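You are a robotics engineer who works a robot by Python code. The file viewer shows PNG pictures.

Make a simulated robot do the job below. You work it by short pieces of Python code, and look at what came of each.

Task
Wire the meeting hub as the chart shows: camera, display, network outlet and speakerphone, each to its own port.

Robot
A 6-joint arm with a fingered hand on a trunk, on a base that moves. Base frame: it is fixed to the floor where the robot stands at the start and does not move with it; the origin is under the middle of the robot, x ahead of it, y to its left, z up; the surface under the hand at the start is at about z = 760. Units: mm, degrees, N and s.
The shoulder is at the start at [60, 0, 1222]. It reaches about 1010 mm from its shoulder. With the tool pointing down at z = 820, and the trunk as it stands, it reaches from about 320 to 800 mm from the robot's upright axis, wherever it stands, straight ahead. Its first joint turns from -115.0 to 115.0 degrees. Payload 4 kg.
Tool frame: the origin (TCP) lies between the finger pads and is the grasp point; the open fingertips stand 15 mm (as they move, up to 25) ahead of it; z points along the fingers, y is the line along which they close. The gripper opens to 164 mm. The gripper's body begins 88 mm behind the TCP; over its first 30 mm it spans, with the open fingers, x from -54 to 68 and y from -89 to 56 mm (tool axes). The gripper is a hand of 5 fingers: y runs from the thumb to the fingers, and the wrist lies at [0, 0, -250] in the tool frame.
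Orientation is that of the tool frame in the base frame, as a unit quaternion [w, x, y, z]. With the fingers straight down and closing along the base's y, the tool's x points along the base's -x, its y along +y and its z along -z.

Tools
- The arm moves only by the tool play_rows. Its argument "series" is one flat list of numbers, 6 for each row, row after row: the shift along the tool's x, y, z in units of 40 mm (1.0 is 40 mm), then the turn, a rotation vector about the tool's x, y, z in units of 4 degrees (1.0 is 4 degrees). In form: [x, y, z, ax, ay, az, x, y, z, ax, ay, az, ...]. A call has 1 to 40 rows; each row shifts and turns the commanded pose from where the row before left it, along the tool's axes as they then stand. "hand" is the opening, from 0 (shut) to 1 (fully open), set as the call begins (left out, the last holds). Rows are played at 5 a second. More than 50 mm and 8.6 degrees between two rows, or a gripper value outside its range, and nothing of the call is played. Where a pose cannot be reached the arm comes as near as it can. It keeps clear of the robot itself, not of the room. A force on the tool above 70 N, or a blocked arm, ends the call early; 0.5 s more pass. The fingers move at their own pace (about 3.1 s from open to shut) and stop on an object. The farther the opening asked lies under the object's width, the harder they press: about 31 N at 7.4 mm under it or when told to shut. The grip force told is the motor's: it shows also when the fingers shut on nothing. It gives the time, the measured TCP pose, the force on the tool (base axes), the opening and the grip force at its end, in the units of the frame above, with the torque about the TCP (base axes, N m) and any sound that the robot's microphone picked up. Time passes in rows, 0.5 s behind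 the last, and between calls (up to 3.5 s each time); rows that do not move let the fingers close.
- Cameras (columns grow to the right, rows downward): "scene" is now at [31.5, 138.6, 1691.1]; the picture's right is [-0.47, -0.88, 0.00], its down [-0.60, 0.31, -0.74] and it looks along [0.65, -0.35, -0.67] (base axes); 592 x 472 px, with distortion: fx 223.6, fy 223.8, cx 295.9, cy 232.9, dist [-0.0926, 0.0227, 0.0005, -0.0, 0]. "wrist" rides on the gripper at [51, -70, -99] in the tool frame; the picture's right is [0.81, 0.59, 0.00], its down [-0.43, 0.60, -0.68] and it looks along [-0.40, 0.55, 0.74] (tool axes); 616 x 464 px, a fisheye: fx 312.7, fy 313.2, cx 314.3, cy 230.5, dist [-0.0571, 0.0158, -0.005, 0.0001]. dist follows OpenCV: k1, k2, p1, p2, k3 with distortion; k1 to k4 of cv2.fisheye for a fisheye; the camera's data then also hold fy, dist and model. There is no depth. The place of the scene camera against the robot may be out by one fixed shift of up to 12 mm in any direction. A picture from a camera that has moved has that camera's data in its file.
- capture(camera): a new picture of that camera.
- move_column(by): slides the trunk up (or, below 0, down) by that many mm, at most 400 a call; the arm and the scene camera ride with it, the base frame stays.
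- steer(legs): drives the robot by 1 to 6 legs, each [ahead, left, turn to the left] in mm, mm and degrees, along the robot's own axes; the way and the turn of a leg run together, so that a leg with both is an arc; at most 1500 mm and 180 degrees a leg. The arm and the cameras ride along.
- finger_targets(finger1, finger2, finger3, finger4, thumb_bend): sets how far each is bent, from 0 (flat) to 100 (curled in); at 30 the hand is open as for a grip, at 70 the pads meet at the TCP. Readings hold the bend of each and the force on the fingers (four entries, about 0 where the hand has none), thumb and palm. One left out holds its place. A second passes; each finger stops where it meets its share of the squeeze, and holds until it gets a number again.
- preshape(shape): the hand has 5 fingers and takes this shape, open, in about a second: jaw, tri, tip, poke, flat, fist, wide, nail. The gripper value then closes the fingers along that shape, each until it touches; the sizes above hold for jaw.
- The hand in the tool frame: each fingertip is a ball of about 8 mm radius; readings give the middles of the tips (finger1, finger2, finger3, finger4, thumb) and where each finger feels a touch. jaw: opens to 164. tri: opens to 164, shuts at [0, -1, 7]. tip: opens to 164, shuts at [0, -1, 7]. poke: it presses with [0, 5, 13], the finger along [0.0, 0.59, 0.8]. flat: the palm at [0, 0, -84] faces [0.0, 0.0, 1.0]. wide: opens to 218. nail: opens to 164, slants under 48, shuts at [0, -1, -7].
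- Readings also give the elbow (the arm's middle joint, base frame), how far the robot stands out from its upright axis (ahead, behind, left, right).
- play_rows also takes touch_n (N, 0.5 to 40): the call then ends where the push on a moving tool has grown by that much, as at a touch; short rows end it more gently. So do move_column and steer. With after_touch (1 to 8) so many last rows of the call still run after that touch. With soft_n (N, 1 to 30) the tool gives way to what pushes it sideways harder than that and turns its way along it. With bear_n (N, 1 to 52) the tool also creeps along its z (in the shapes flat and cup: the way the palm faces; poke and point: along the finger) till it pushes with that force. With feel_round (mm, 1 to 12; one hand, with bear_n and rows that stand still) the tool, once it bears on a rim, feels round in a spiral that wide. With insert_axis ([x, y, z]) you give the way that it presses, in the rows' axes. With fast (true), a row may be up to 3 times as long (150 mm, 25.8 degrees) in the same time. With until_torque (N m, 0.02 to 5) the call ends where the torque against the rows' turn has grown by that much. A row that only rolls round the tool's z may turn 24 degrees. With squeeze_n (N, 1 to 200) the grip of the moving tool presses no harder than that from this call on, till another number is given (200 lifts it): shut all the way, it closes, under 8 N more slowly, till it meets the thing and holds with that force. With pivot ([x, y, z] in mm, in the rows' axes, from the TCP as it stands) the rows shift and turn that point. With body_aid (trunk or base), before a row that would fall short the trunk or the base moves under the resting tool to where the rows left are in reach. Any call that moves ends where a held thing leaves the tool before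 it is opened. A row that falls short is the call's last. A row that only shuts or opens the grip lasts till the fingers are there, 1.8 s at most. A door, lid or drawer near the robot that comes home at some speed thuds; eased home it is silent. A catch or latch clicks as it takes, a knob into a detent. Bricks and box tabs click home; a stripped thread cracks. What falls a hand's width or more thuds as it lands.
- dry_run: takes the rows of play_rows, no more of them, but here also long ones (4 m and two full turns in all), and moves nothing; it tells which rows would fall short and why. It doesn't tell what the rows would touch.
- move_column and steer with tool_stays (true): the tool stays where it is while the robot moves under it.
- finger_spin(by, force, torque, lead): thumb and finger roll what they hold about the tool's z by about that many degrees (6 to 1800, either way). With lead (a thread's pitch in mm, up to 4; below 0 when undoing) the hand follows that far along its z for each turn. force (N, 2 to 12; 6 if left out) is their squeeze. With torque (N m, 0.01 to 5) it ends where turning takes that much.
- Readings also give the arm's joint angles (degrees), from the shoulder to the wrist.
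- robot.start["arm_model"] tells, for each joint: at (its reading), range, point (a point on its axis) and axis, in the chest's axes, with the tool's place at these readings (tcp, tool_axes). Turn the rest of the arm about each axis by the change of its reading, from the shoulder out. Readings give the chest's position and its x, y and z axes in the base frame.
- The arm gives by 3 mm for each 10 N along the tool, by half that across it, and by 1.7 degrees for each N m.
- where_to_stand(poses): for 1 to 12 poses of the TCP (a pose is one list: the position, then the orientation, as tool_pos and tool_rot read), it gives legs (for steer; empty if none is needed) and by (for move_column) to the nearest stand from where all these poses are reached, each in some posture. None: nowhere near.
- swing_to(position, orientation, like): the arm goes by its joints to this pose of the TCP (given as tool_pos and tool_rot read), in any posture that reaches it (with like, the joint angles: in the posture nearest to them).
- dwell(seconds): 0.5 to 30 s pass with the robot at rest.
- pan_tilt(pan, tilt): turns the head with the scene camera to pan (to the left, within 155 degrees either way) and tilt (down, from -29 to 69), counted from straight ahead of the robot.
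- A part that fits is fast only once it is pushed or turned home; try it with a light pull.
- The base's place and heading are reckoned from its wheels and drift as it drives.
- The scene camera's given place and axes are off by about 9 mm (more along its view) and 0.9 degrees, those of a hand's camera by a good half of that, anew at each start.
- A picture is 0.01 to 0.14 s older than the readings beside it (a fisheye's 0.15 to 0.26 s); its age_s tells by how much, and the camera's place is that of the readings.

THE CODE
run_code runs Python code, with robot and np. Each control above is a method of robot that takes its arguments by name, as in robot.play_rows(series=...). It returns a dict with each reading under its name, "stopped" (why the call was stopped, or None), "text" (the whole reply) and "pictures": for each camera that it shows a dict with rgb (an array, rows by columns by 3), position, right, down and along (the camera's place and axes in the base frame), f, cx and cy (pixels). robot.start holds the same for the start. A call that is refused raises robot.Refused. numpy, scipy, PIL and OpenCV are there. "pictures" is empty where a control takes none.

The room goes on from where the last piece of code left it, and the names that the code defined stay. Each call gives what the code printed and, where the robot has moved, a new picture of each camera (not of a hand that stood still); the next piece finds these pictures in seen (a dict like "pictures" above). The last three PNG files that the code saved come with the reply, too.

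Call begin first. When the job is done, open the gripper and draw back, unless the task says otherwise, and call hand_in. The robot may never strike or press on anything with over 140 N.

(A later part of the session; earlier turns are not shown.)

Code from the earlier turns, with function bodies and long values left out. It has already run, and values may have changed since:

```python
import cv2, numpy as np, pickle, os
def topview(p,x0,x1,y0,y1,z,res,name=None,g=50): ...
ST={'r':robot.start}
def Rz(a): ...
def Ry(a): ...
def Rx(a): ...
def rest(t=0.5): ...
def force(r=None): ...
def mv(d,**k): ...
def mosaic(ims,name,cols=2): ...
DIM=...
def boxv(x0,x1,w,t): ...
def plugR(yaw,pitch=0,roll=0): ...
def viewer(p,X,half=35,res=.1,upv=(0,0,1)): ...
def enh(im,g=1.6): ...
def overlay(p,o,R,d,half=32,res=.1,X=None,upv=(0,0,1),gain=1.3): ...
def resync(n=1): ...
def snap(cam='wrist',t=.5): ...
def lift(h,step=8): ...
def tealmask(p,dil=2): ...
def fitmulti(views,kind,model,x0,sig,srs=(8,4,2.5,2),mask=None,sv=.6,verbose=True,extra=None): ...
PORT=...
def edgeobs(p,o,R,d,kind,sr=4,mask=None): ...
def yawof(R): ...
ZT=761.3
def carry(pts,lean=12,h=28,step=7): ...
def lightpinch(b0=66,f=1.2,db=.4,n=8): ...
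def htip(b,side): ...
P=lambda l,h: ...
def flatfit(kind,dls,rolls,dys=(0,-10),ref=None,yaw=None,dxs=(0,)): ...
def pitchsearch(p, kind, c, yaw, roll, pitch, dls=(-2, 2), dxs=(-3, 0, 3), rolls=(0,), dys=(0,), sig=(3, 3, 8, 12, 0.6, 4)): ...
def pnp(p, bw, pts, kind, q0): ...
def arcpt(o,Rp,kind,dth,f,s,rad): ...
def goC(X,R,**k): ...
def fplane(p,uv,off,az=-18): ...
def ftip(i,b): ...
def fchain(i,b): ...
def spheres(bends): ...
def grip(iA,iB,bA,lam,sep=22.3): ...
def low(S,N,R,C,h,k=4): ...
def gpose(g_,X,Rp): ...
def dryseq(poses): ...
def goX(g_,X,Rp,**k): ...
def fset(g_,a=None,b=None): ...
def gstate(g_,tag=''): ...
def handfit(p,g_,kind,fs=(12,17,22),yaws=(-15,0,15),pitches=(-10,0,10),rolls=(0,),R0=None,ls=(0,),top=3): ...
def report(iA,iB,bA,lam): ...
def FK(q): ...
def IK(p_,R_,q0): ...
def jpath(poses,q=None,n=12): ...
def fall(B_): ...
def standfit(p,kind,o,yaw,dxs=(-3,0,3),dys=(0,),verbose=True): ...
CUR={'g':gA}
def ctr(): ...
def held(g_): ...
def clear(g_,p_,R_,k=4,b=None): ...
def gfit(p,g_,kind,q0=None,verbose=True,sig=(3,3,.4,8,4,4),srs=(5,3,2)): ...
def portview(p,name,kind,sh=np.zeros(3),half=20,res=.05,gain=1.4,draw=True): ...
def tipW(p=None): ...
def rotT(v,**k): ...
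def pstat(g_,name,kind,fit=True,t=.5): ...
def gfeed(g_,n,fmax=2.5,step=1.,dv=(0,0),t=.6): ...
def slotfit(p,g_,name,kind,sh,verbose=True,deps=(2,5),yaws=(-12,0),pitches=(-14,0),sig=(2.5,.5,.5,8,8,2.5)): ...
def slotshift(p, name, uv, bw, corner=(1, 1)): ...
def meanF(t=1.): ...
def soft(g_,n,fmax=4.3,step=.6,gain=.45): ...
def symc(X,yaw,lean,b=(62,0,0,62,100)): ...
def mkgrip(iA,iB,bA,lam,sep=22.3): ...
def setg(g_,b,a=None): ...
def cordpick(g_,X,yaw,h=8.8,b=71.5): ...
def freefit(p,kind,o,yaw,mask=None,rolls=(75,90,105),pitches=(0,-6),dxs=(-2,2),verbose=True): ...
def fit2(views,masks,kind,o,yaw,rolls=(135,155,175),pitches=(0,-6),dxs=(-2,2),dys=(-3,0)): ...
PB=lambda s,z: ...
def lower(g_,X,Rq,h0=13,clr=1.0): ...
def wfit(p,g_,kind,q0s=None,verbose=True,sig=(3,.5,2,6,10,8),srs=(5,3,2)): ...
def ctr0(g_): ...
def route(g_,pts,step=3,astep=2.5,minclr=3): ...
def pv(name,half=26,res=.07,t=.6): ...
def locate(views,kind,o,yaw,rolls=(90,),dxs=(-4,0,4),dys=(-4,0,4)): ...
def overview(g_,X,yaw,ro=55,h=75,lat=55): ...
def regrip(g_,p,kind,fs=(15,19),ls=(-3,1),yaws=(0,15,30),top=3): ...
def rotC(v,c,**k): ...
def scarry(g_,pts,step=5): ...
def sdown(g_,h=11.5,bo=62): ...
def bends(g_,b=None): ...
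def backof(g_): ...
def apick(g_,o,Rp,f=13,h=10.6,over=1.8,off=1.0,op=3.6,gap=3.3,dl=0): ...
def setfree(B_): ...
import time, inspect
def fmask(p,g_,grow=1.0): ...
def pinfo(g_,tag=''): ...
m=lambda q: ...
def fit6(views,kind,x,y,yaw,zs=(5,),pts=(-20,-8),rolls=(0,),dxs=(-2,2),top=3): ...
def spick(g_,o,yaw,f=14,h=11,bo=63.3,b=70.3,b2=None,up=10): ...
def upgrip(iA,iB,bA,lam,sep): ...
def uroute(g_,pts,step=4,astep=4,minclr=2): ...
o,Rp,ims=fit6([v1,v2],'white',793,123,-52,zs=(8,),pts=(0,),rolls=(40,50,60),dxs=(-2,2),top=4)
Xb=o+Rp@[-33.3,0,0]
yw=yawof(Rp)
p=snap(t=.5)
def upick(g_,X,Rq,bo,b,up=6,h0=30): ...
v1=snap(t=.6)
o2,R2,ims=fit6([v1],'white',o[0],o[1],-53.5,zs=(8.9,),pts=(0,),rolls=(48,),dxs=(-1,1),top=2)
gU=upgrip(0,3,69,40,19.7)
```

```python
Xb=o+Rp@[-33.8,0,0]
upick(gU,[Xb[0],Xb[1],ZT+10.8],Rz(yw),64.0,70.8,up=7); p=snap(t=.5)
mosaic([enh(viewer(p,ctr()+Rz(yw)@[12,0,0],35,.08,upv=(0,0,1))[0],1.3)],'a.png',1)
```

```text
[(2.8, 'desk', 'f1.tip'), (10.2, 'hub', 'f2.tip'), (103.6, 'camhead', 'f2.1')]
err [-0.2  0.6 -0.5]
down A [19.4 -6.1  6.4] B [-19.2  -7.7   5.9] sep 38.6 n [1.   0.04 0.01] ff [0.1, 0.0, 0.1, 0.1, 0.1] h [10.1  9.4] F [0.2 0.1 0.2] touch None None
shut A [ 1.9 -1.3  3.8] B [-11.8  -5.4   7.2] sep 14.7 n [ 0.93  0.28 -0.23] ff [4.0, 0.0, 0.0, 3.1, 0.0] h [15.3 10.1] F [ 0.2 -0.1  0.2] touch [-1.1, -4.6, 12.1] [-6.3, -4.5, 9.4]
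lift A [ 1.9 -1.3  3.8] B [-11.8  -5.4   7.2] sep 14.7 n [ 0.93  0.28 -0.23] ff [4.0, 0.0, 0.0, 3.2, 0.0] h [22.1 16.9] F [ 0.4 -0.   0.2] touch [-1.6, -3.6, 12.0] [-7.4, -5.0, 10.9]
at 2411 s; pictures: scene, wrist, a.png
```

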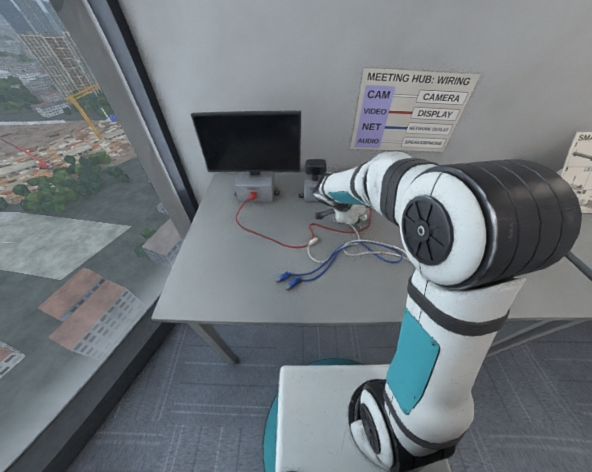

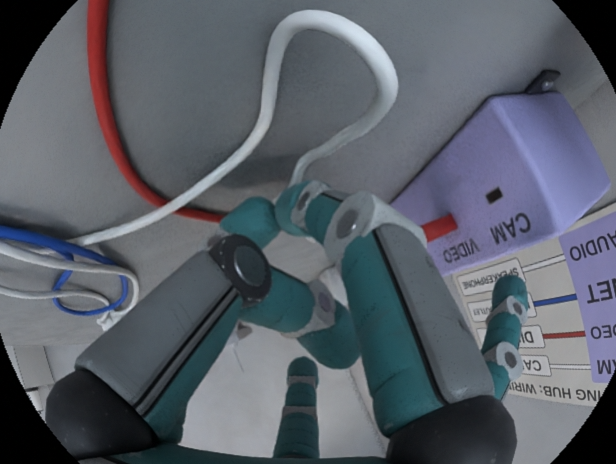

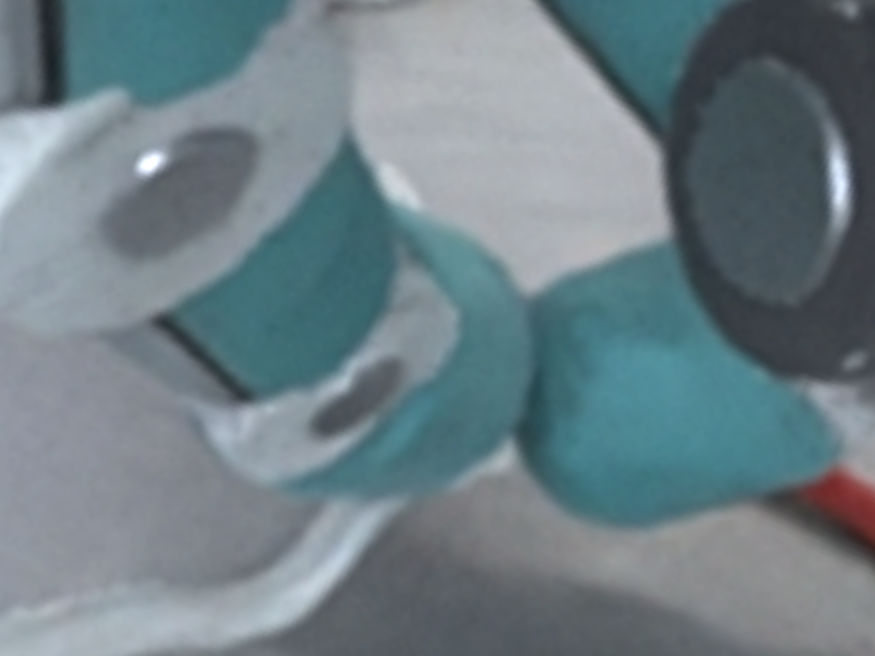

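```python
ok_=uroute(gU,[([765,135,30],Rz(-55)),([755,90,30],Rz(-55)),([748,40,28],Rz(-55)),([745,20,17],Rz(-55))],step=5); p=snap(t=.5)
```

```text
[765. 135.  30.] (22.0, 'desk', 'f1.tip') ff 4.0 3.2 F [-0.2  0.1  0.1] J [-10.  13.   0. 114. -52.  48.  99.]
[755.  90.  30.] (22.0, 'desk', 'f1.tip') ff 4.3 3.4 F [0.3 0.  0. ] J [ -4.  11.   0. 116. -53.  44.  96.]
[748.  40.  28.] (20.0, 'desk', 'f1.tip') ff 4.4 3.4 F [-0.2  0.2 -0.3] J [  2.  10.   0. 118. -54.  39.  92.]
[745.  20.  17.] (9.0, 'desk', 'f1.tip') ff 4.3 3.4 F [0.4 0.4 0.3] J [  5.  10.   0. 119. -56.  36.  92.]
at 2421 s; pictures: scene, wrist
```

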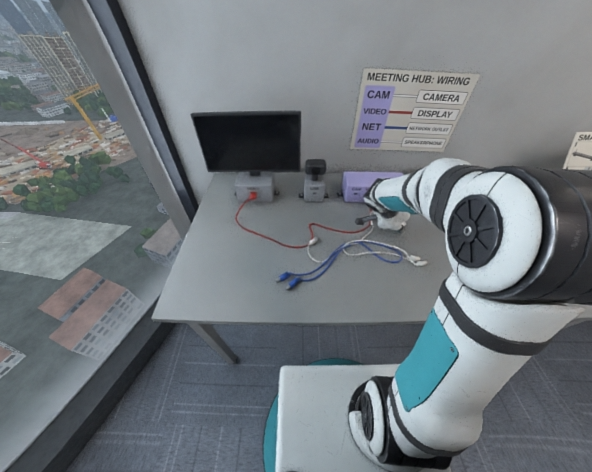

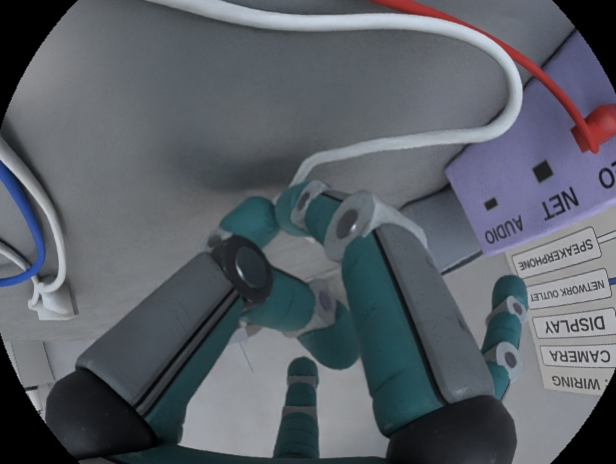

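```python
ok_=uroute(gU,[([750,-25,17],Rz(-50))],step=5)
mv([0,0,-5],step=1.5,touch_n=2.0,show=False); rest(.5); gstate(gU,'set')
fset(gU,63,63); rest(.7); lift(14,step=3); lift(35); v2=snap(t=.6)
goX(gU,[735,-65,ZT+66],Rz(-50)@Ry(20),step=10,astep=5); v1=snap(t=.6)
topview(v1,680,860,-100,100,ZT+5,.25,'a.png',20);topview(v2,680,860,-100,100,ZT+5,.25,'b.png',20);
```

```text
[750. -25.  17.] (9.0, 'desk', 'f1.tip') ff 4.3 3.3 F [-0.4  0.2 -0.4] J [ 11.  10.   0. 119. -56.  29.  84.]
set A [ 1.9 -1.3  3.8] B [-11.8  -5.4   7.2] sep 14.7 n [ 0.93  0.28 -0.23] ff [4.1, 0.1, 0.0, 3.3, 0.0] h [15.3 10. ] F [-0.4  0.   0.2] touch [-0.8, -4.6, 11.1] [-7.1, -5.6, 10.4]
at 2432 s; pictures: scene, wrist, a.png, b.png
```

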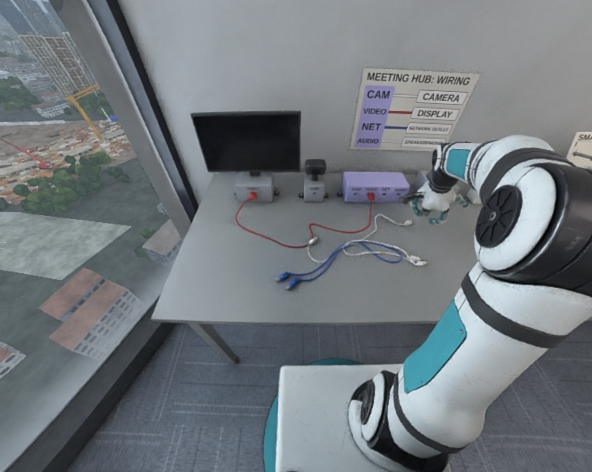

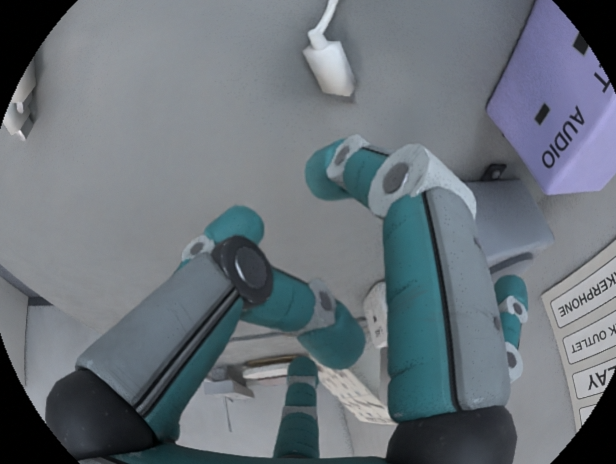

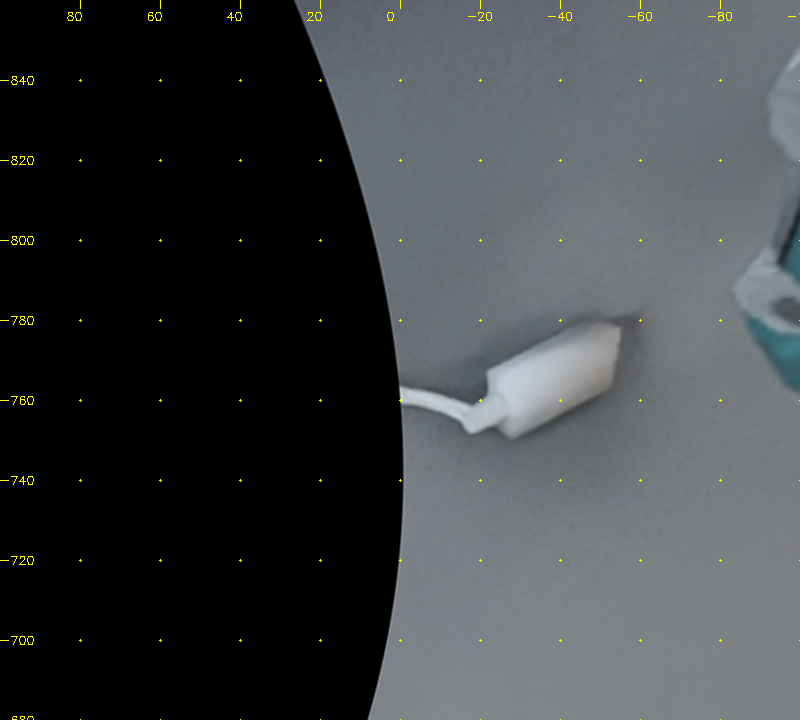

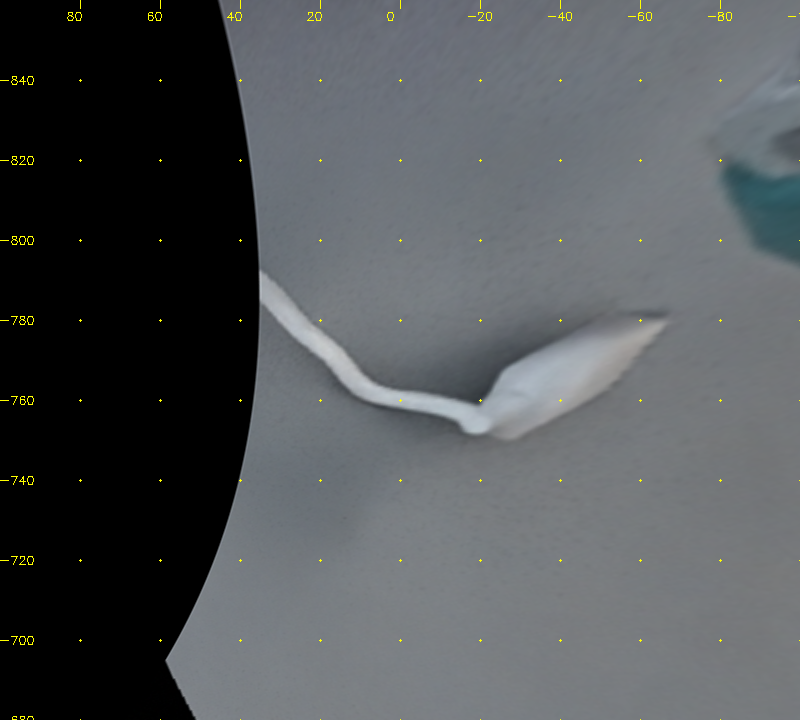

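```python
o,Rp,ims=fit6([v1,v2],'white',772,-49,-62,zs=(7,),pts=(0,),rolls=(0,25,45,70,90),dxs=(-2,2),top=4)
mosaic(ims,'a.png',2); print((o+Rp@[-31.5,0,0]-[0,0,ZT]).round(1))
```

```text
1751 63 [770.  -47.1   7.8 -62.5   1.3 -19.3]
1681 61 [770.1 -46.8   9.  -62.6  -1.1  44.6]
1652 60 [770.1 -46.9   9.  -62.6  -1.1  44.5]
1621 59 [770.  -46.7   9.1 -62.6  -1.2  44.5]
[755.5 -19.2   7.1]
at 2432 s; pictures: a.png
```

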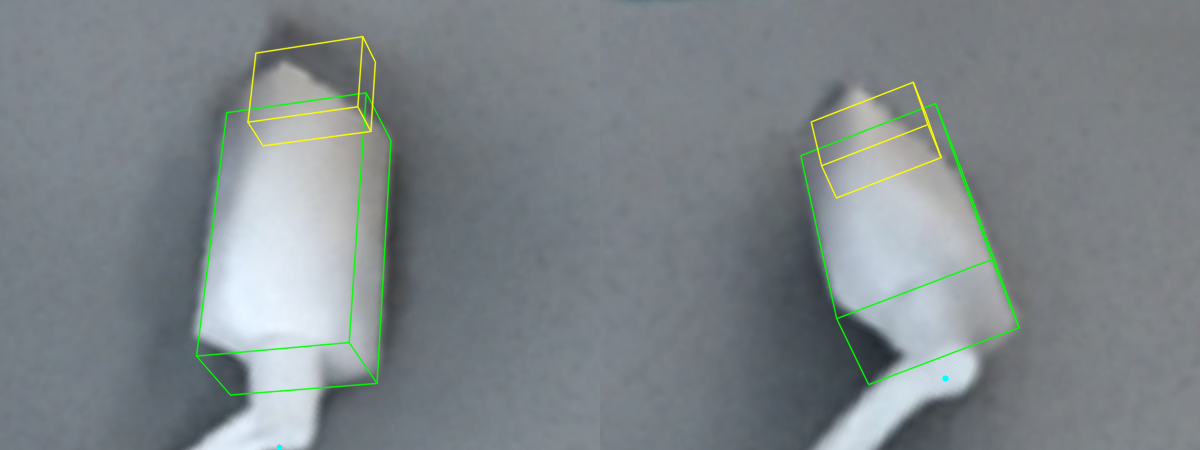

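```python
gU=upgrip(0,3,68.3,20,22.3); o=np.array([770.1,-46.9,ZT+9]); yw=-62.6; Xb=o+Rz(yw)@[-14,0,0]
upick(gU,[Xb[0],Xb[1],ZT+12.5],Rz(yw),63.0,69.3,up=6)
rotC(Rz(yw)@[8,0,0],ctr()); rest(.5); gstate(gU)
mv([0,0,-6],step=1.5,touch_n=2.0,show=False); rest(.5); gstate(gU,'set')
fset(gU,63,63); rest(.7); lift(14,step=3); lift(35); v2=snap(t=.6)
goX(gU,[735,-65,ZT+66],Rz(-50),step=10,astep=5); v1=snap(t=.6)
o,Rp,ims=fit6([v1,v2],'white',770,-47,-62,zs=(8,),pts=(0,),rolls=(45,70,90),dxs=(-2,2),top=4)
mosaic(ims,'a.png',2)
```

```text
[(4.5, 'desk', 'f1.tip'), (21.5, 'hub', 'f2.2'), (67.6, 'spk', 'f2.tip')]
err [-1.9  1.  -0.7]
down A [20.8 -7.2  6.9] B [-20.   -7.4   6.9] sep 40.8 n [1. 0. 0.] ff [0.1, 0.0, 0.0, 0.0, 0.0] h [10.6 10.9] F [ 0.2 -0.4  0. ] touch None None
shut A [11.  -3.   8.3] B [-11.7  -3.5   9.3] sep 22.7 n [ 1.    0.02 -0.04] ff [7.0, 0.0, 0.0, 7.1, 0.0] h [12.6 11.7] F [-0.7  0.1  3.2] touch [5.1, -4.2, 9.8] [-7.7, -3.8, 12.2]
lift A [ 9.1 -4.2  7.3] B [-12.3  -4.5   8.8] sep 21.5 n [ 1.    0.01 -0.07] ff [5.7, 0.0, 0.1, 5.0, 0.0] h [17.4 16. ] F [-0.6  0.  -0.5] touch [4.2, -4.8, 9.8] [-6.0, -5.6, 10.8]
 A [ 9.1 -4.2  7.3] B [-12.3  -4.5   8.8] sep 21.5 n [ 1.    0.01 -0.07] ff [5.5, 0.0, 0.0, 5.0, 0.0] h [19.4 15. ] F [-0.5  0.6 -0.4] touch [4.7, -4.9, 8.7] [-7.2, -4.8, 11.2]
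t 2447.7 pos [762.2 -35.5 783.2] dcmd [0. 0. 0.] [0. 0. 0.] F [-1.1 -0.4  0.4] w 43.1 J [ 19  17   0 104 -13  40  54] STOP: stopped in row 4: the force on the tool changed by as much as was asked; the commanded pose now lies on the row's line, as far along as the tool got []
set A [ 9.4 -2.9  7.6] B [-12.3  -4.5   8.8] sep 21.8 n [ 1.    0.07 -0.06] ff [6.3, 0.0, 0.1, 5.9, 0.0] h [14.9 10.3] F [-0.1  0.5 -0.3] touch [2.8, -4.3, 7.0] [-5.9, -5.2, 9.4]
1430 53 [765.8 -45.5   8.9 -65.2  -1.2  45.3]
1111 47 [768.5 -47.7   6.9 -64.1   9.2  63.4]
1030 39 [765.7 -45.1   9.3 -65.3  -0.8  45.5]
601 25 [770.2 -47.9   8.8 -60.5  19.8  68.7]
at 2455 s; pictures: scene, wrist, a.png
```

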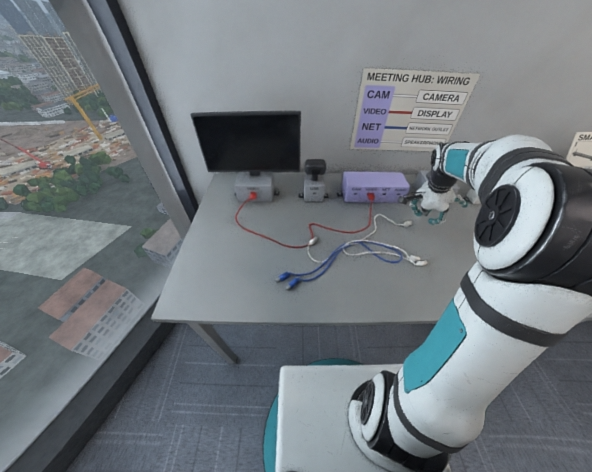

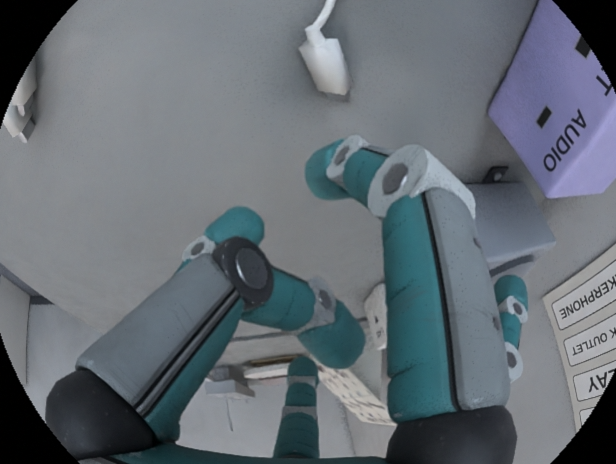

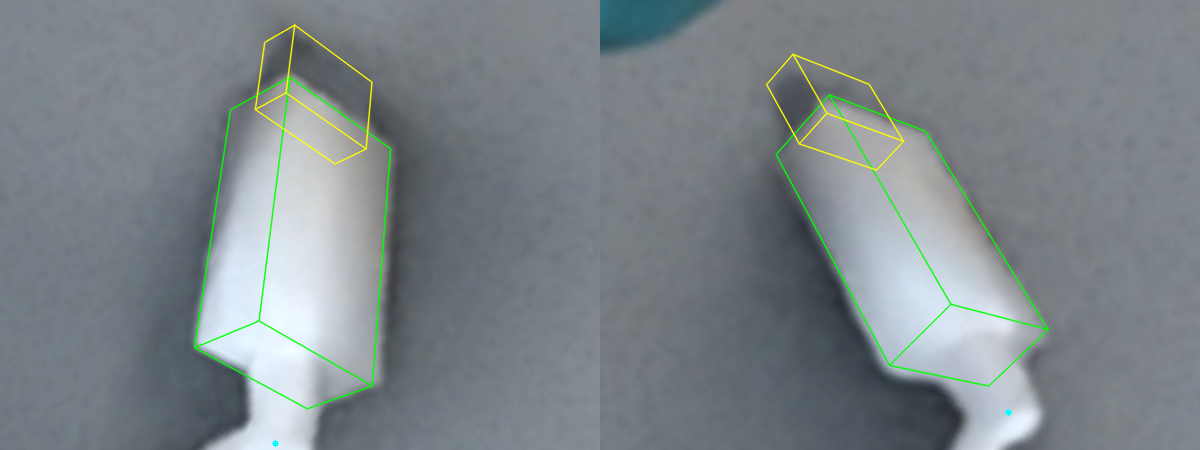

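```python
yw=yawof(Rp); Xb=o+Rp@[-33.5,0,0]; print(Xb-[0,0,ZT],yw)
for lam in (20,25,30):
    g_=mkgrip(0,2,75.3,lam,sep=19.6)
    print(lam,round(g_['bB'],1),g_['n'].round(2),'pick',clear(g_,*gpose(g_,[Xb[0],Xb[1],ZT+10.3],Rz(yw)@Rx(90)),k=3))
    for X in (PORT['CAM']+[-60,0,5],PORT['CAM']+[-34,0,0]): print('    port',clear(g_,*gpose(g_,X,Rx(45)),k=3))
gA=mkgrip(0,2,75.3,24,sep=19.6)
jpath([gpose(gA,[Xb[0],Xb[1],ZT+60],Rz(yw)@Rx(90)),gpose(gA,[Xb[0],Xb[1],ZT+10.3],Rz(yw)@Rx(90)),gpose(gA,[760,60,ZT+50],Rz(-30)@Rx(70)),gpose(gA,PORT['CAM']+[-34,0,0],Rx(45))])
```

```text
[751.75 -15.13   9.58] -65.23973653964372
20 64.9 [ 0.53 -0.76 -0.37] pick [(2.3, 'desk', 'f3.tip'), (77.0, 'hub', 'f4.tip'), (91.2, 'spk', 'f4.tip')]
    port [(23.0, 'hub', 'f4.tip'), (33.4, 'desk', 'f3.tip'), (44.6, 'camhead', 'f4.1')]
    port [(22.6, 'hub', 'f4.tip'), (28.4, 'desk', 'f3.tip'), (44.0, 'camhead', 'f4.1')]
25 64.9 [ 0.53 -0.76 -0.37] pick [(1.3, 'desk', 'f1.2'), (77.5, 'hub', 'f4.tip'), (96.3, 'spk', 'f4.tip')]
    port [(28.8, 'hub', 'f4.tip'), (33.4, 'desk', 'f3.tip'), (40.7, 'camhead', 'f4.2')]
    port [(25.5, 'hub', 'f3.tip'), (28.4, 'desk', 'f3.tip'), (40.8, 'camhead', 'f4.1')]
30 64.9 [ 0.53 -0.76 -0.37] pick [(0.3, 'desk', 'f1.2'), (78.9, 'hub', 'f4.tip'), (102.0, 'spk', 'f4.tip')]
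    port [(33.4, 'desk', 'f3.tip'), (34.5, 'hub', 'f4.tip'), (38.2, 'camhead', 'f4.2')]
    port [(25.5, 'hub', 'f3.tip'), (28.4, 'desk', 'f3.tip'), (37.0, 'camhead', 'f4.2')]
[ 20.   4.   0. 119. -10.  21. -77.]  J7 -77.0 27.0 min|J6| 21.0 J4max 119.0
[ 20.   9.   0. 122. -15.  14. -72.]  J7 -77.0 -72.0 min|J6| 14.0 J4max 122.0
[  12.    6.    0.  114.   -7.   32. -113.]  J7 -113.0 -77.0 min|J6| 15.0 J4max 122.0
[  -3.   19.    0.  100.  -33.   37. -117.]  J7 -117.0 -112.0 min|J6| 32.0 J4max 113.0
at 2455 s; pictures: none, as the robot has not moved
```

```python
gA=mkgrip(0,2,75.3,20,sep=19.6)
lift(25); fall([30,0,30,0,30]); rest(4); setg(gA,gA['bB']-3.6)
goX(gA,np.array([Xb[0],Xb[1],ZT+55])+Rz(yw)@[15,25,0],Rz(yw)@Rx(90),step=10,astep=6); v3=snap(t=.6)
o3,R3,ims=fit6([v2,v3],'white',o[0],o[1],yw,zs=(8.9,),pts=(0,),rolls=(45,),dxs=(-1,1),top=2); mosaic(ims,'a.png',2); print(ST['r']['joint angles'])
```

```text
[[-1.2, -0.5, 0.2], [-11.9, -17.6, -47.1], [-15.5, 22.2, 7.5], [-112.0, -36.2, -9.5], [-0.2, -119.1, -13.5]] [0.0, 0.1, 0.1, 0.0, 0.0, 0.1]
750 31 [765.1 -44.9  10.1 -65.1  -0.1  46.2]
730 30 [765.1 -44.8  10.1 -65.1  -0.2  46.2]
[20.0, 9.2, 0.0, 112.8, -3.5, 24.2, -81.7]
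at 2474 s; pictures: scene, wrist, a.png
```

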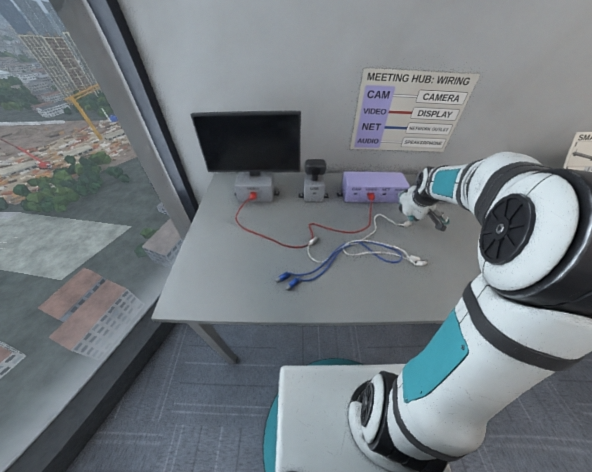

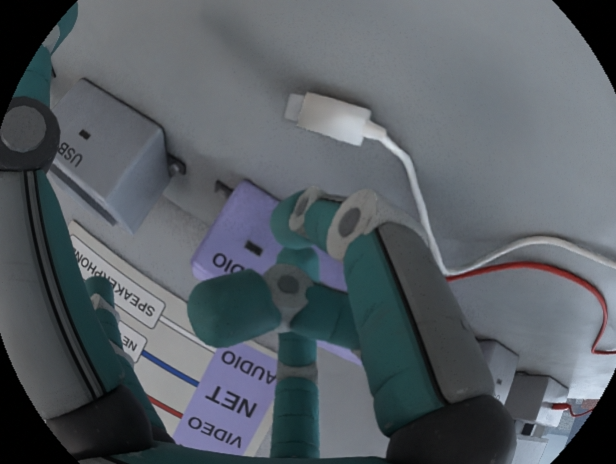

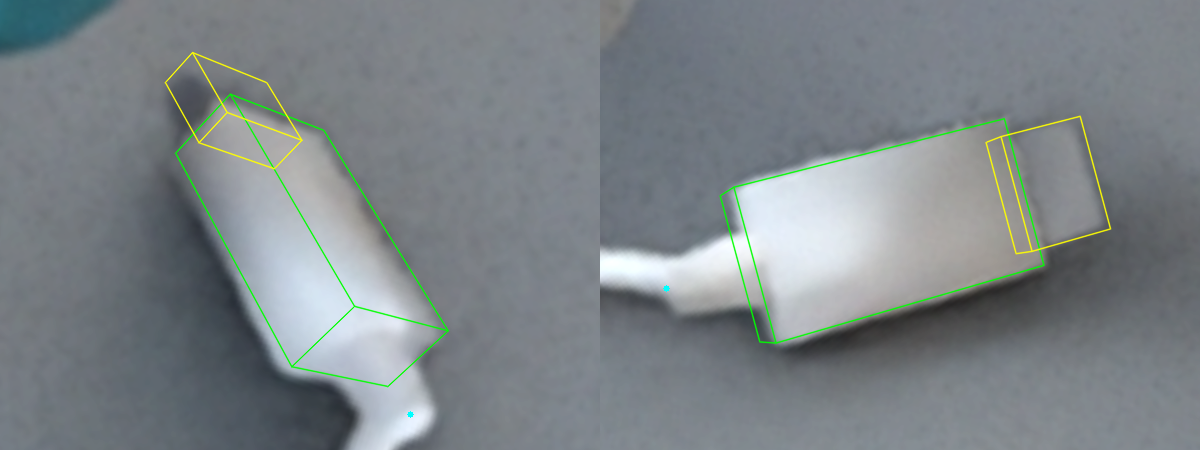

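```python
o=(o+o3)/2
apick(gA,o,Rp,f=33.3,h=10.3,over=1.9); p=snap(t=.5)
mosaic([enh(viewer(p,ctr()+Rz(yw)@[15,0,0],32,.08,upv=(0,0,1))[0],1.3)],'a.png',1)
```

```text
[(2.3, 'desk', 'f3.tip'), (77.1, 'hub', 'f4.tip'), (91.5, 'spk', 'f4.tip')]
err [-1.5  0.5  0.3]
down A [-1.2 -0.5  0.2] B [-15.5  22.2   7.5] sep 27.8 n [ 0.51 -0.82 -0.26] ff [0.1, 0.1, 0.0, 0.0, 0.0] h [ 9.  11.2] F [-0.3  0.1 -0.2] touch None None
near A [-1.2 -0.5  0.2] B [-12.9  19.1   6.7] sep 23.7 n [ 0.49 -0.83 -0.27] ff [0.2, 0.1, 0.0, 0.0, 0.0] h [10.9 12.3] F [-0.   0.2  0.2] touch None None
shut A [ 3.7 -2.  -0.5] B [-10.1  13.8   7.3] sep 22.4 n [ 0.62 -0.71 -0.35] ff [0.9, 0.0, 0.0, 0.0, 0.0] h [ 9.  10.5] F [-0.1  0.1  1.1] touch [26.6, -8.1, -4.0] None
lift A [-1.9  0.  -0.8] B [-9.6 13.1  5.9] sep 16.6 n [ 0.46 -0.79 -0.4 ] ff [0.1, 0.0, 0.0, 0.0, 0.0] h [14.9 13.8] F [-0.3 -0.2  0.2] touch None None
lift A [-1.9  0.  -0.8] B [-9.6 13.1  5.9] sep 16.6 n [ 0.46 -0.79 -0.4 ] ff [0.1, 0.0, 0.1, 0.0, 0.1] h [19.2 18.1] F [0.  0.1 0. ] touch None None
at 2490 s; pictures: scene, wrist, a.png
```

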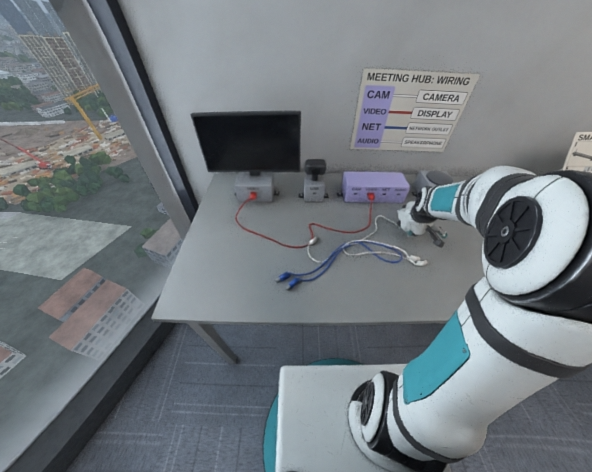

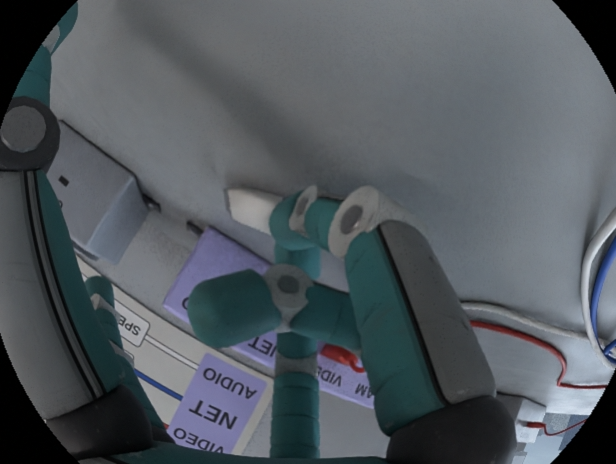

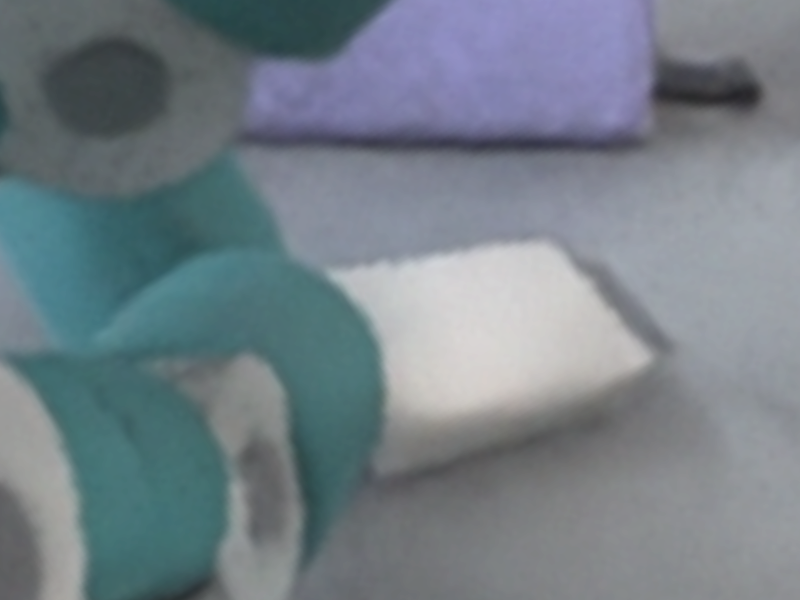

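```python
fset(gA,None,60); rest(.6); lift(10,step=3)
goX(gA,np.array([Xb[0],Xb[1],ZT+55])+Rz(yw)@[15,25,0],Rz(yw)@Rx(90),step=10,astep=6); v1=snap(t=.6)
goX(gA,np.array([Xb[0],Xb[1],ZT+70])+Rz(yw)@[25,50,0],Rz(yw)@Rx(60),step=10,astep=6); v2=snap(t=.6)
topview(v2,680,860,-100,100,ZT+5,.25,'b.png',20);
o,Rp,ims=fit6([v1,v2],'white',768,-48,-65,zs=(7,),pts=(0,-12),rolls=(0,45),dxs=(-2,3),top=4); mosaic(ims,'a.png',2)
```

```text
497 19 [771.7 -49.5   8.9 -64.2 -17.1   1.8]
329 12 [772.8 -52.5   6.8 -68.8  18.1  66.3]
222 9 [766.5 -44.9   4.1 -65.5 -22.5  -2.5]
220 8 [771.9 -44.1   8.1 -56.1   1.6  40.1]
at 2497 s; pictures: scene, wrist, b.png, a.png
```

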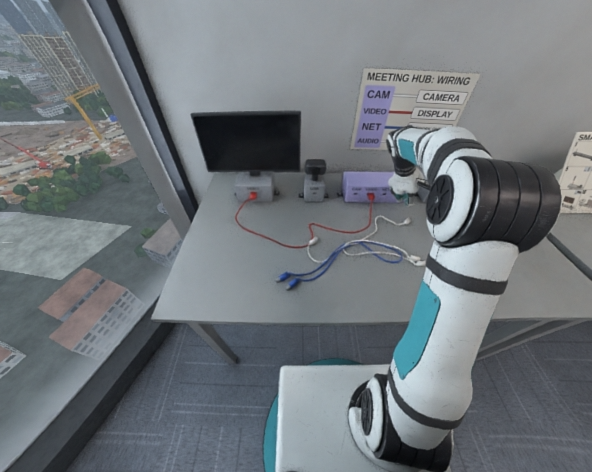

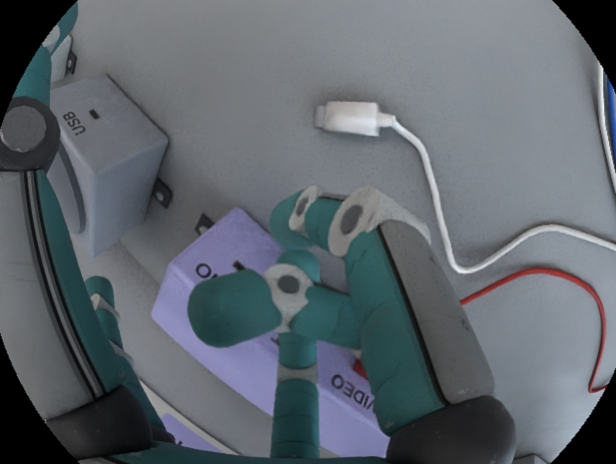

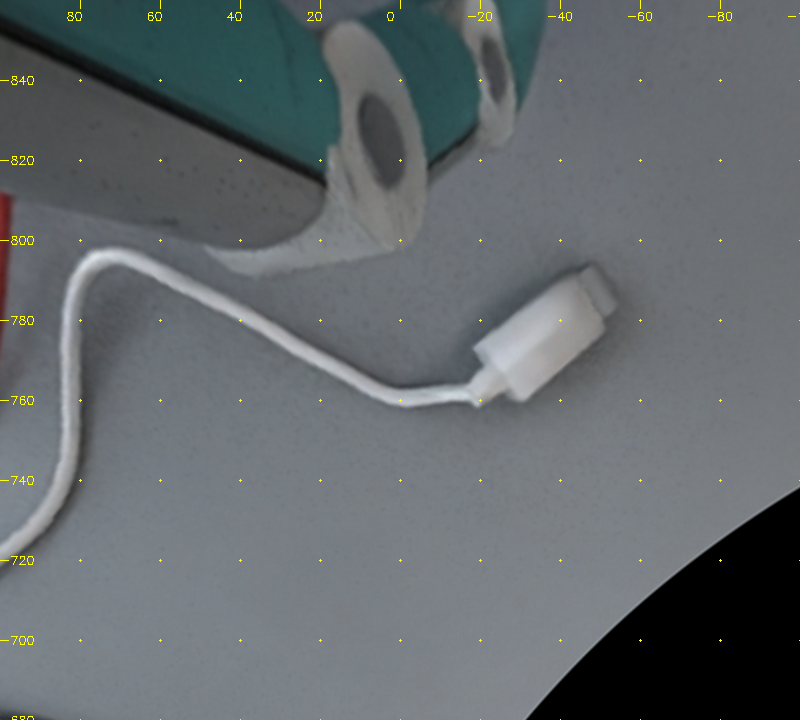

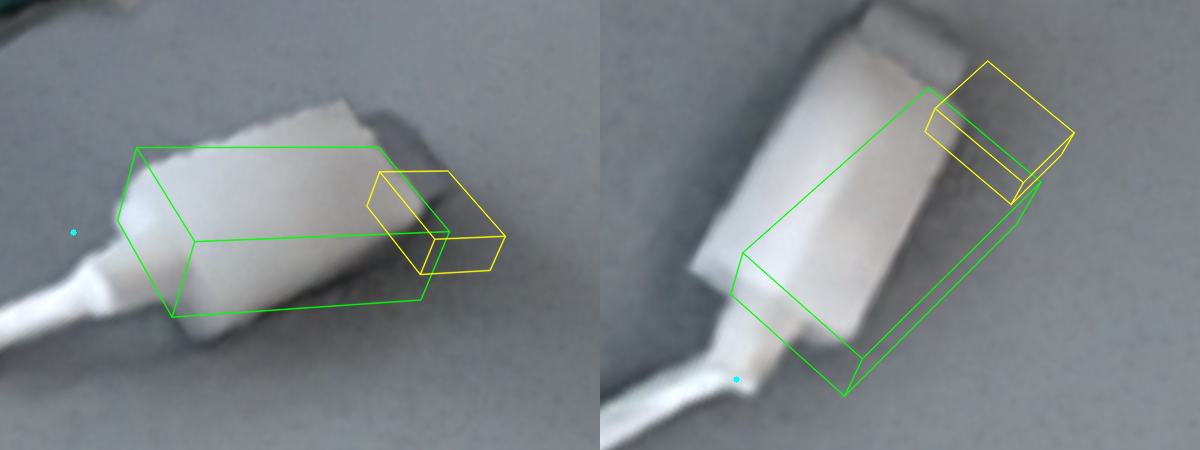

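```python
o,Rp,ims=fit6([v1,v2],'white',784,-44,-48,zs=(5,),pts=(-8,),rolls=(0,20),dxs=(-2,2),top=4); mosaic(ims,'a.png',2)
print((o+Rp@[-33,0,0]-[0,0,ZT]).round(1))
```

```text
869 33 [781.  -46.1  10.1 -50.9  -1.8   1.9]
671 25 [782.5 -45.8   7.2 -48.6  -8.1  24.1]
121 9 [777.5 -43.8  12.3 -51.   -3.7   2.6]
55 3 [778.9 -42.9   9.8 -49.4  -5.4  24.2]
[760.1 -20.5  11.1]
at 2497 s; pictures: a.png
```

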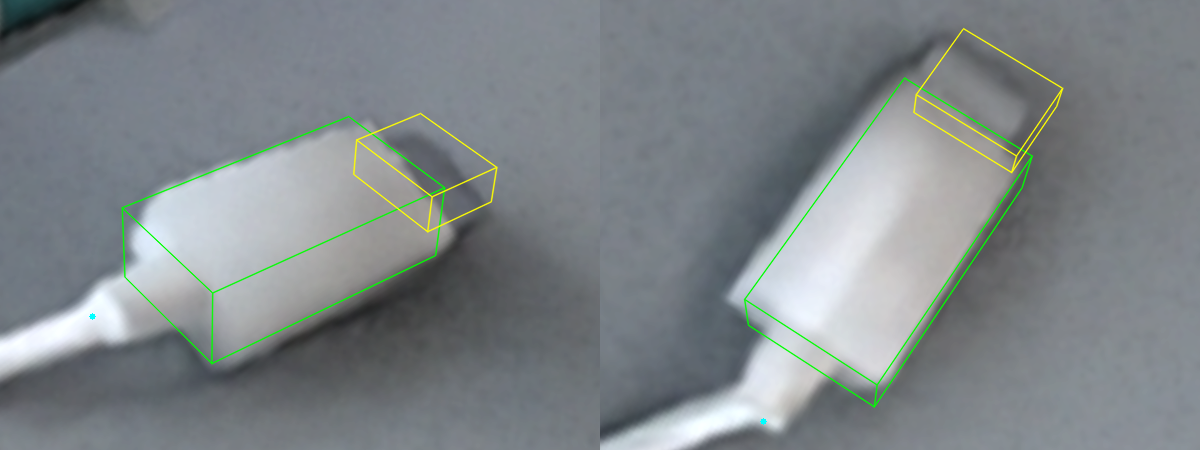

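```python
rng=np.random.default_rng(0)
def zrest(R_,d):
    V=np.r_[boxv(-d['L'],0,d['W'],d['T']),boxv(0,d['tl'],d['tw'],d['tt'])]; return -(V@R_.T)[:,2].min()
def fitg(views,kind,x,y,yaw,pts=(0,-12),rolls=(0,45,90),n=10,top=3,sp=(2.5,2.5,4,5,10),show=True):
    d=DIM[kind]; mk=[tealmask(v,2) for v in views]
    def m(q):
        R_=plugR(q[2],q[3],q[4]); return [(np.array([q[0],q[1],q[5]+zrest(R_,d)]),R_,d)]
    def run(q0,srs):
        q,_=fitmulti(views,kind,m,q0,[4,4,8,8,15,.7],srs=srs,sv=.6,verbose=False)
        ob=[w for v,k in zip(views,mk) for w in edgeobs(v,*m(q)[0],kind,1.2,k)]; return (sum(min(w[5],30) for w in ob),len(ob),q)
    res=[run([x,y,yaw,pt,ro,ZT],(8,4,2)) for pt in pts for ro in rolls]
    for i in range(n):
        res.sort(key=lambda a:-a[0]); q0=res[i%2][2].copy(); q0[:5]+=rng.normal(size=5)*np.array(sp)*(i>1); q0[5]=ZT
        res.append(run(q0,(6,3,2)))
    res.sort(key=lambda a:-a[0])
    for s,k,q in res[:top]: print(round(s),k,(q-[0,0,0,0,0,ZT]).round(1))
    o,R_,_=m(res[0][2])[0]
    if show: mosaic([overlay(v,o,R_,d,30,.1) for v in views],'a.png',len(views))
    return o,R_
t0=time.time(); o,Rp=fitg([v1,v2],'white',783,-45,-49,pts=(-6,),rolls=(0,20,35),n=12); print(time.time()-t0,(o+Rp@[-33,0,0]-[0,0,ZT]).round(1))
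```

```text
1770 63 [783.1 -45.8 -50.2   0.9  25.8   0.1]
1727 62 [782.  -45.6 -54.1   6.7  -3.3   0.7]
1502 56 [781.8 -45.9 -55.3   5.7   6.2   1.2]
5.290920972824097 [762.  -20.5   7.2]
at 2497 s; pictures: a.png
```

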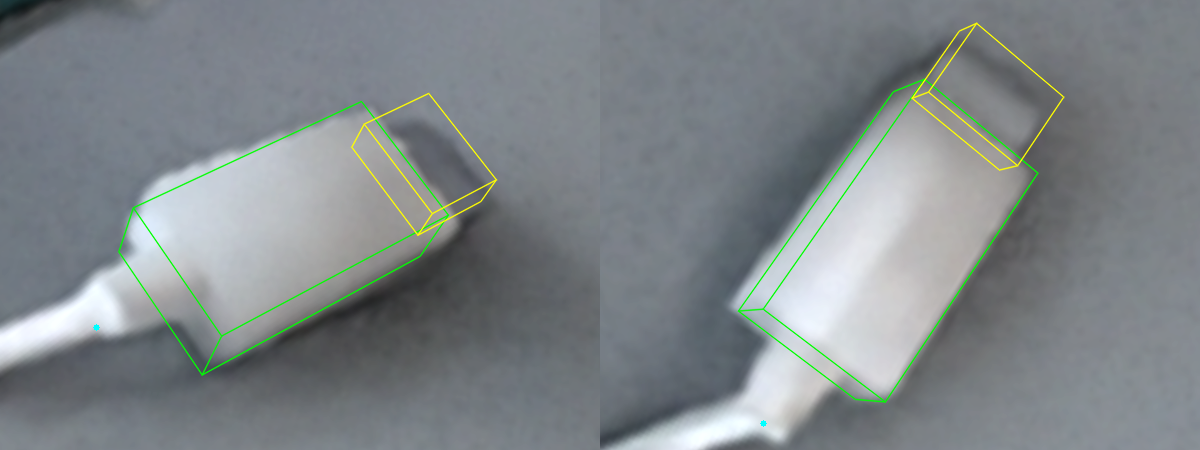

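```python
o,Rp=fitg([v1,v2],'white',784,-45,-44,pts=(-14,-22),rolls=(0,15),n=12); print((o+Rp@[-33,0,0]-[0,0,ZT]).round(1))
```

```text
1415 53 [782.7 -46.2 -53.2   0.9  21.6   0.4]
1326 48 [782.7 -46.4 -54.3   4.7   2.7   1.1]
1326 48 [782.7 -46.4 -54.3   4.7   2.7   1.1]
[763.  -19.7   7.2]
at 2497 s; pictures: a.png
```

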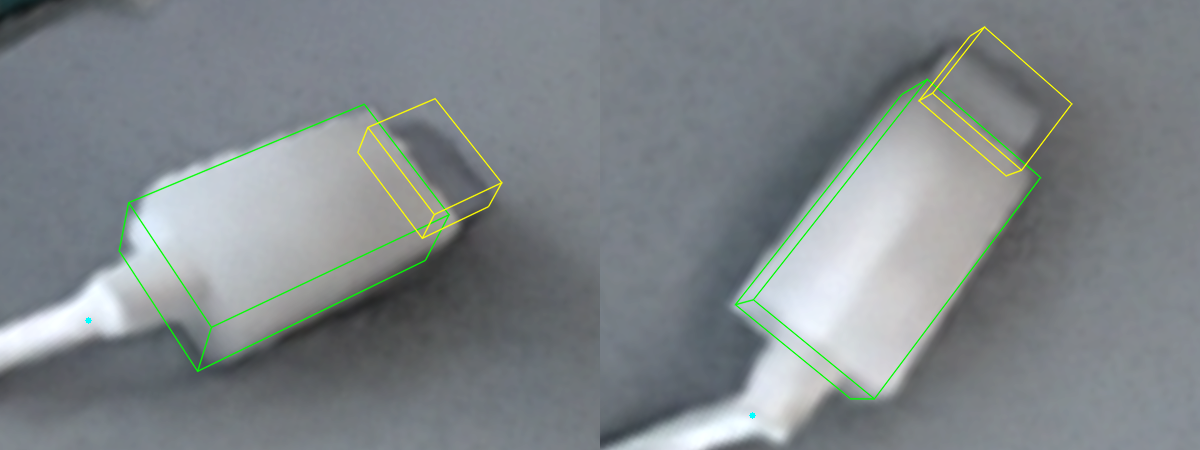

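```python
import linecache,re
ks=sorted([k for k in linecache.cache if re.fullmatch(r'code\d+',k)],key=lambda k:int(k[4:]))
print(len(ks), ks[:3], ks[-3:], ST.keys())
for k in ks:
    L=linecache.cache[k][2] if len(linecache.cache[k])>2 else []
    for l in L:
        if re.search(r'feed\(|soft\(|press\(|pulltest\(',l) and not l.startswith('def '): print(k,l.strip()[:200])
```

```text
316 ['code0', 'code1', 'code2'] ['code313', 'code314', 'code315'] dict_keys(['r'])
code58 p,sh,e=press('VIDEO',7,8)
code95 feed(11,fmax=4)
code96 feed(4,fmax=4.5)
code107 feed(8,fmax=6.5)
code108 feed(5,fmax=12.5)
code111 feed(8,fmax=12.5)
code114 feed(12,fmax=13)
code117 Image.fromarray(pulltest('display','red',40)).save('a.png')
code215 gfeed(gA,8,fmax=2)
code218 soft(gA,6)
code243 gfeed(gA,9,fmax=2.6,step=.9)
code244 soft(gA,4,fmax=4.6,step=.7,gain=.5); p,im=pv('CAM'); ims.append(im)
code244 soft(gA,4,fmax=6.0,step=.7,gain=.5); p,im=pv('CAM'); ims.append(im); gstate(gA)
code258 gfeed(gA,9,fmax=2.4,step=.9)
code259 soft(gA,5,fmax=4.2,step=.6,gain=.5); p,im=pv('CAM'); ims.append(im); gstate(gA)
at 2497 s; pictures: none, as the robot has not moved
```

```python
jpath([gpose(gA,[740,100,ZT+100],Rz(-30)@Rx(70)),gpose(gA,[700,330,ZT+80],Rz(0)@Rx(70))])
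goX(gA,[740,100,ZT+100],Rz(-30)@Rx(70),step=15,astep=6); goX(gA,[700,345,ZT+80],Rz(0)@Rx(65),step=15,astep=6); v1=snap(t=.6)
topview(v1,580,820,180,420,ZT+5,.3,'a.png',20);
```

```text
[   8.    1.    0.  112.   -8.   43. -108.]  J7 -108.0 -73.0 min|J6| 43.0 J4max 112.0
[ -17.   -3.    0.  119.   -5.   39. -115.]  J7 -115.0 -109.0 min|J6| 39.0 J4max 119.0
at 2505 s; pictures: scene, wrist, a.png
```

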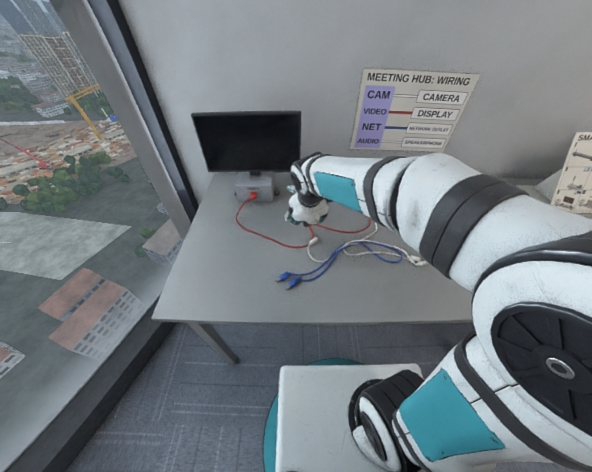

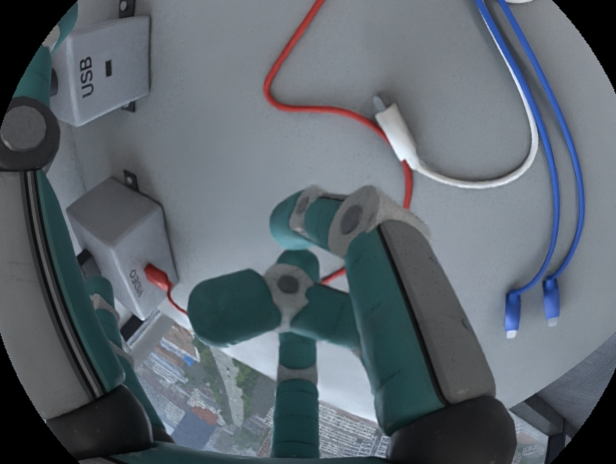

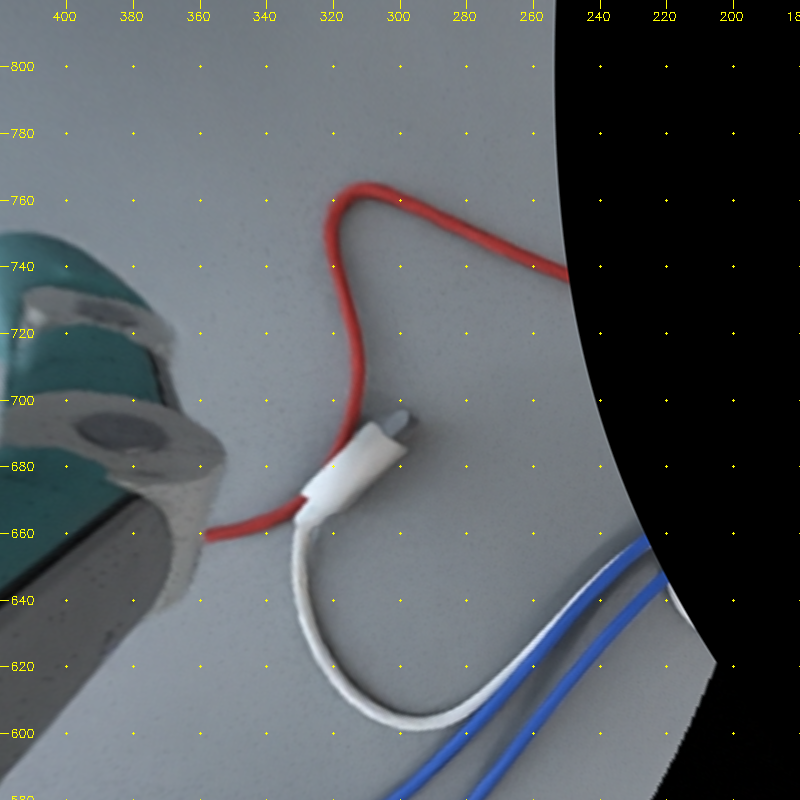

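```python
goX(gA,np.array([685,310,ZT+60])+Rz(-47)@[10,25,0],Rz(-47)@Rx(88),step=10,astep=6); v2=snap(t=.6)
o,Rp=fitg([v1,v2],'white',689,304,-47,pts=(0,),rolls=(75,90,110,125),n=10); print((o+Rp@[-32,0,0]-[0,0,ZT]).round(1))
```

```text
1679 62 [689.1 302.5 -45.1  -0.3  91.7  -0.3]
1669 62 [689.  302.4 -45.2  -0.3  91.4  -0.2]
1648 61 [689.  302.4 -45.3  -0.1  91.5  -0.2]
[666.5 325.2   7.6]
at 2507 s; pictures: scene, wrist, a.png
```

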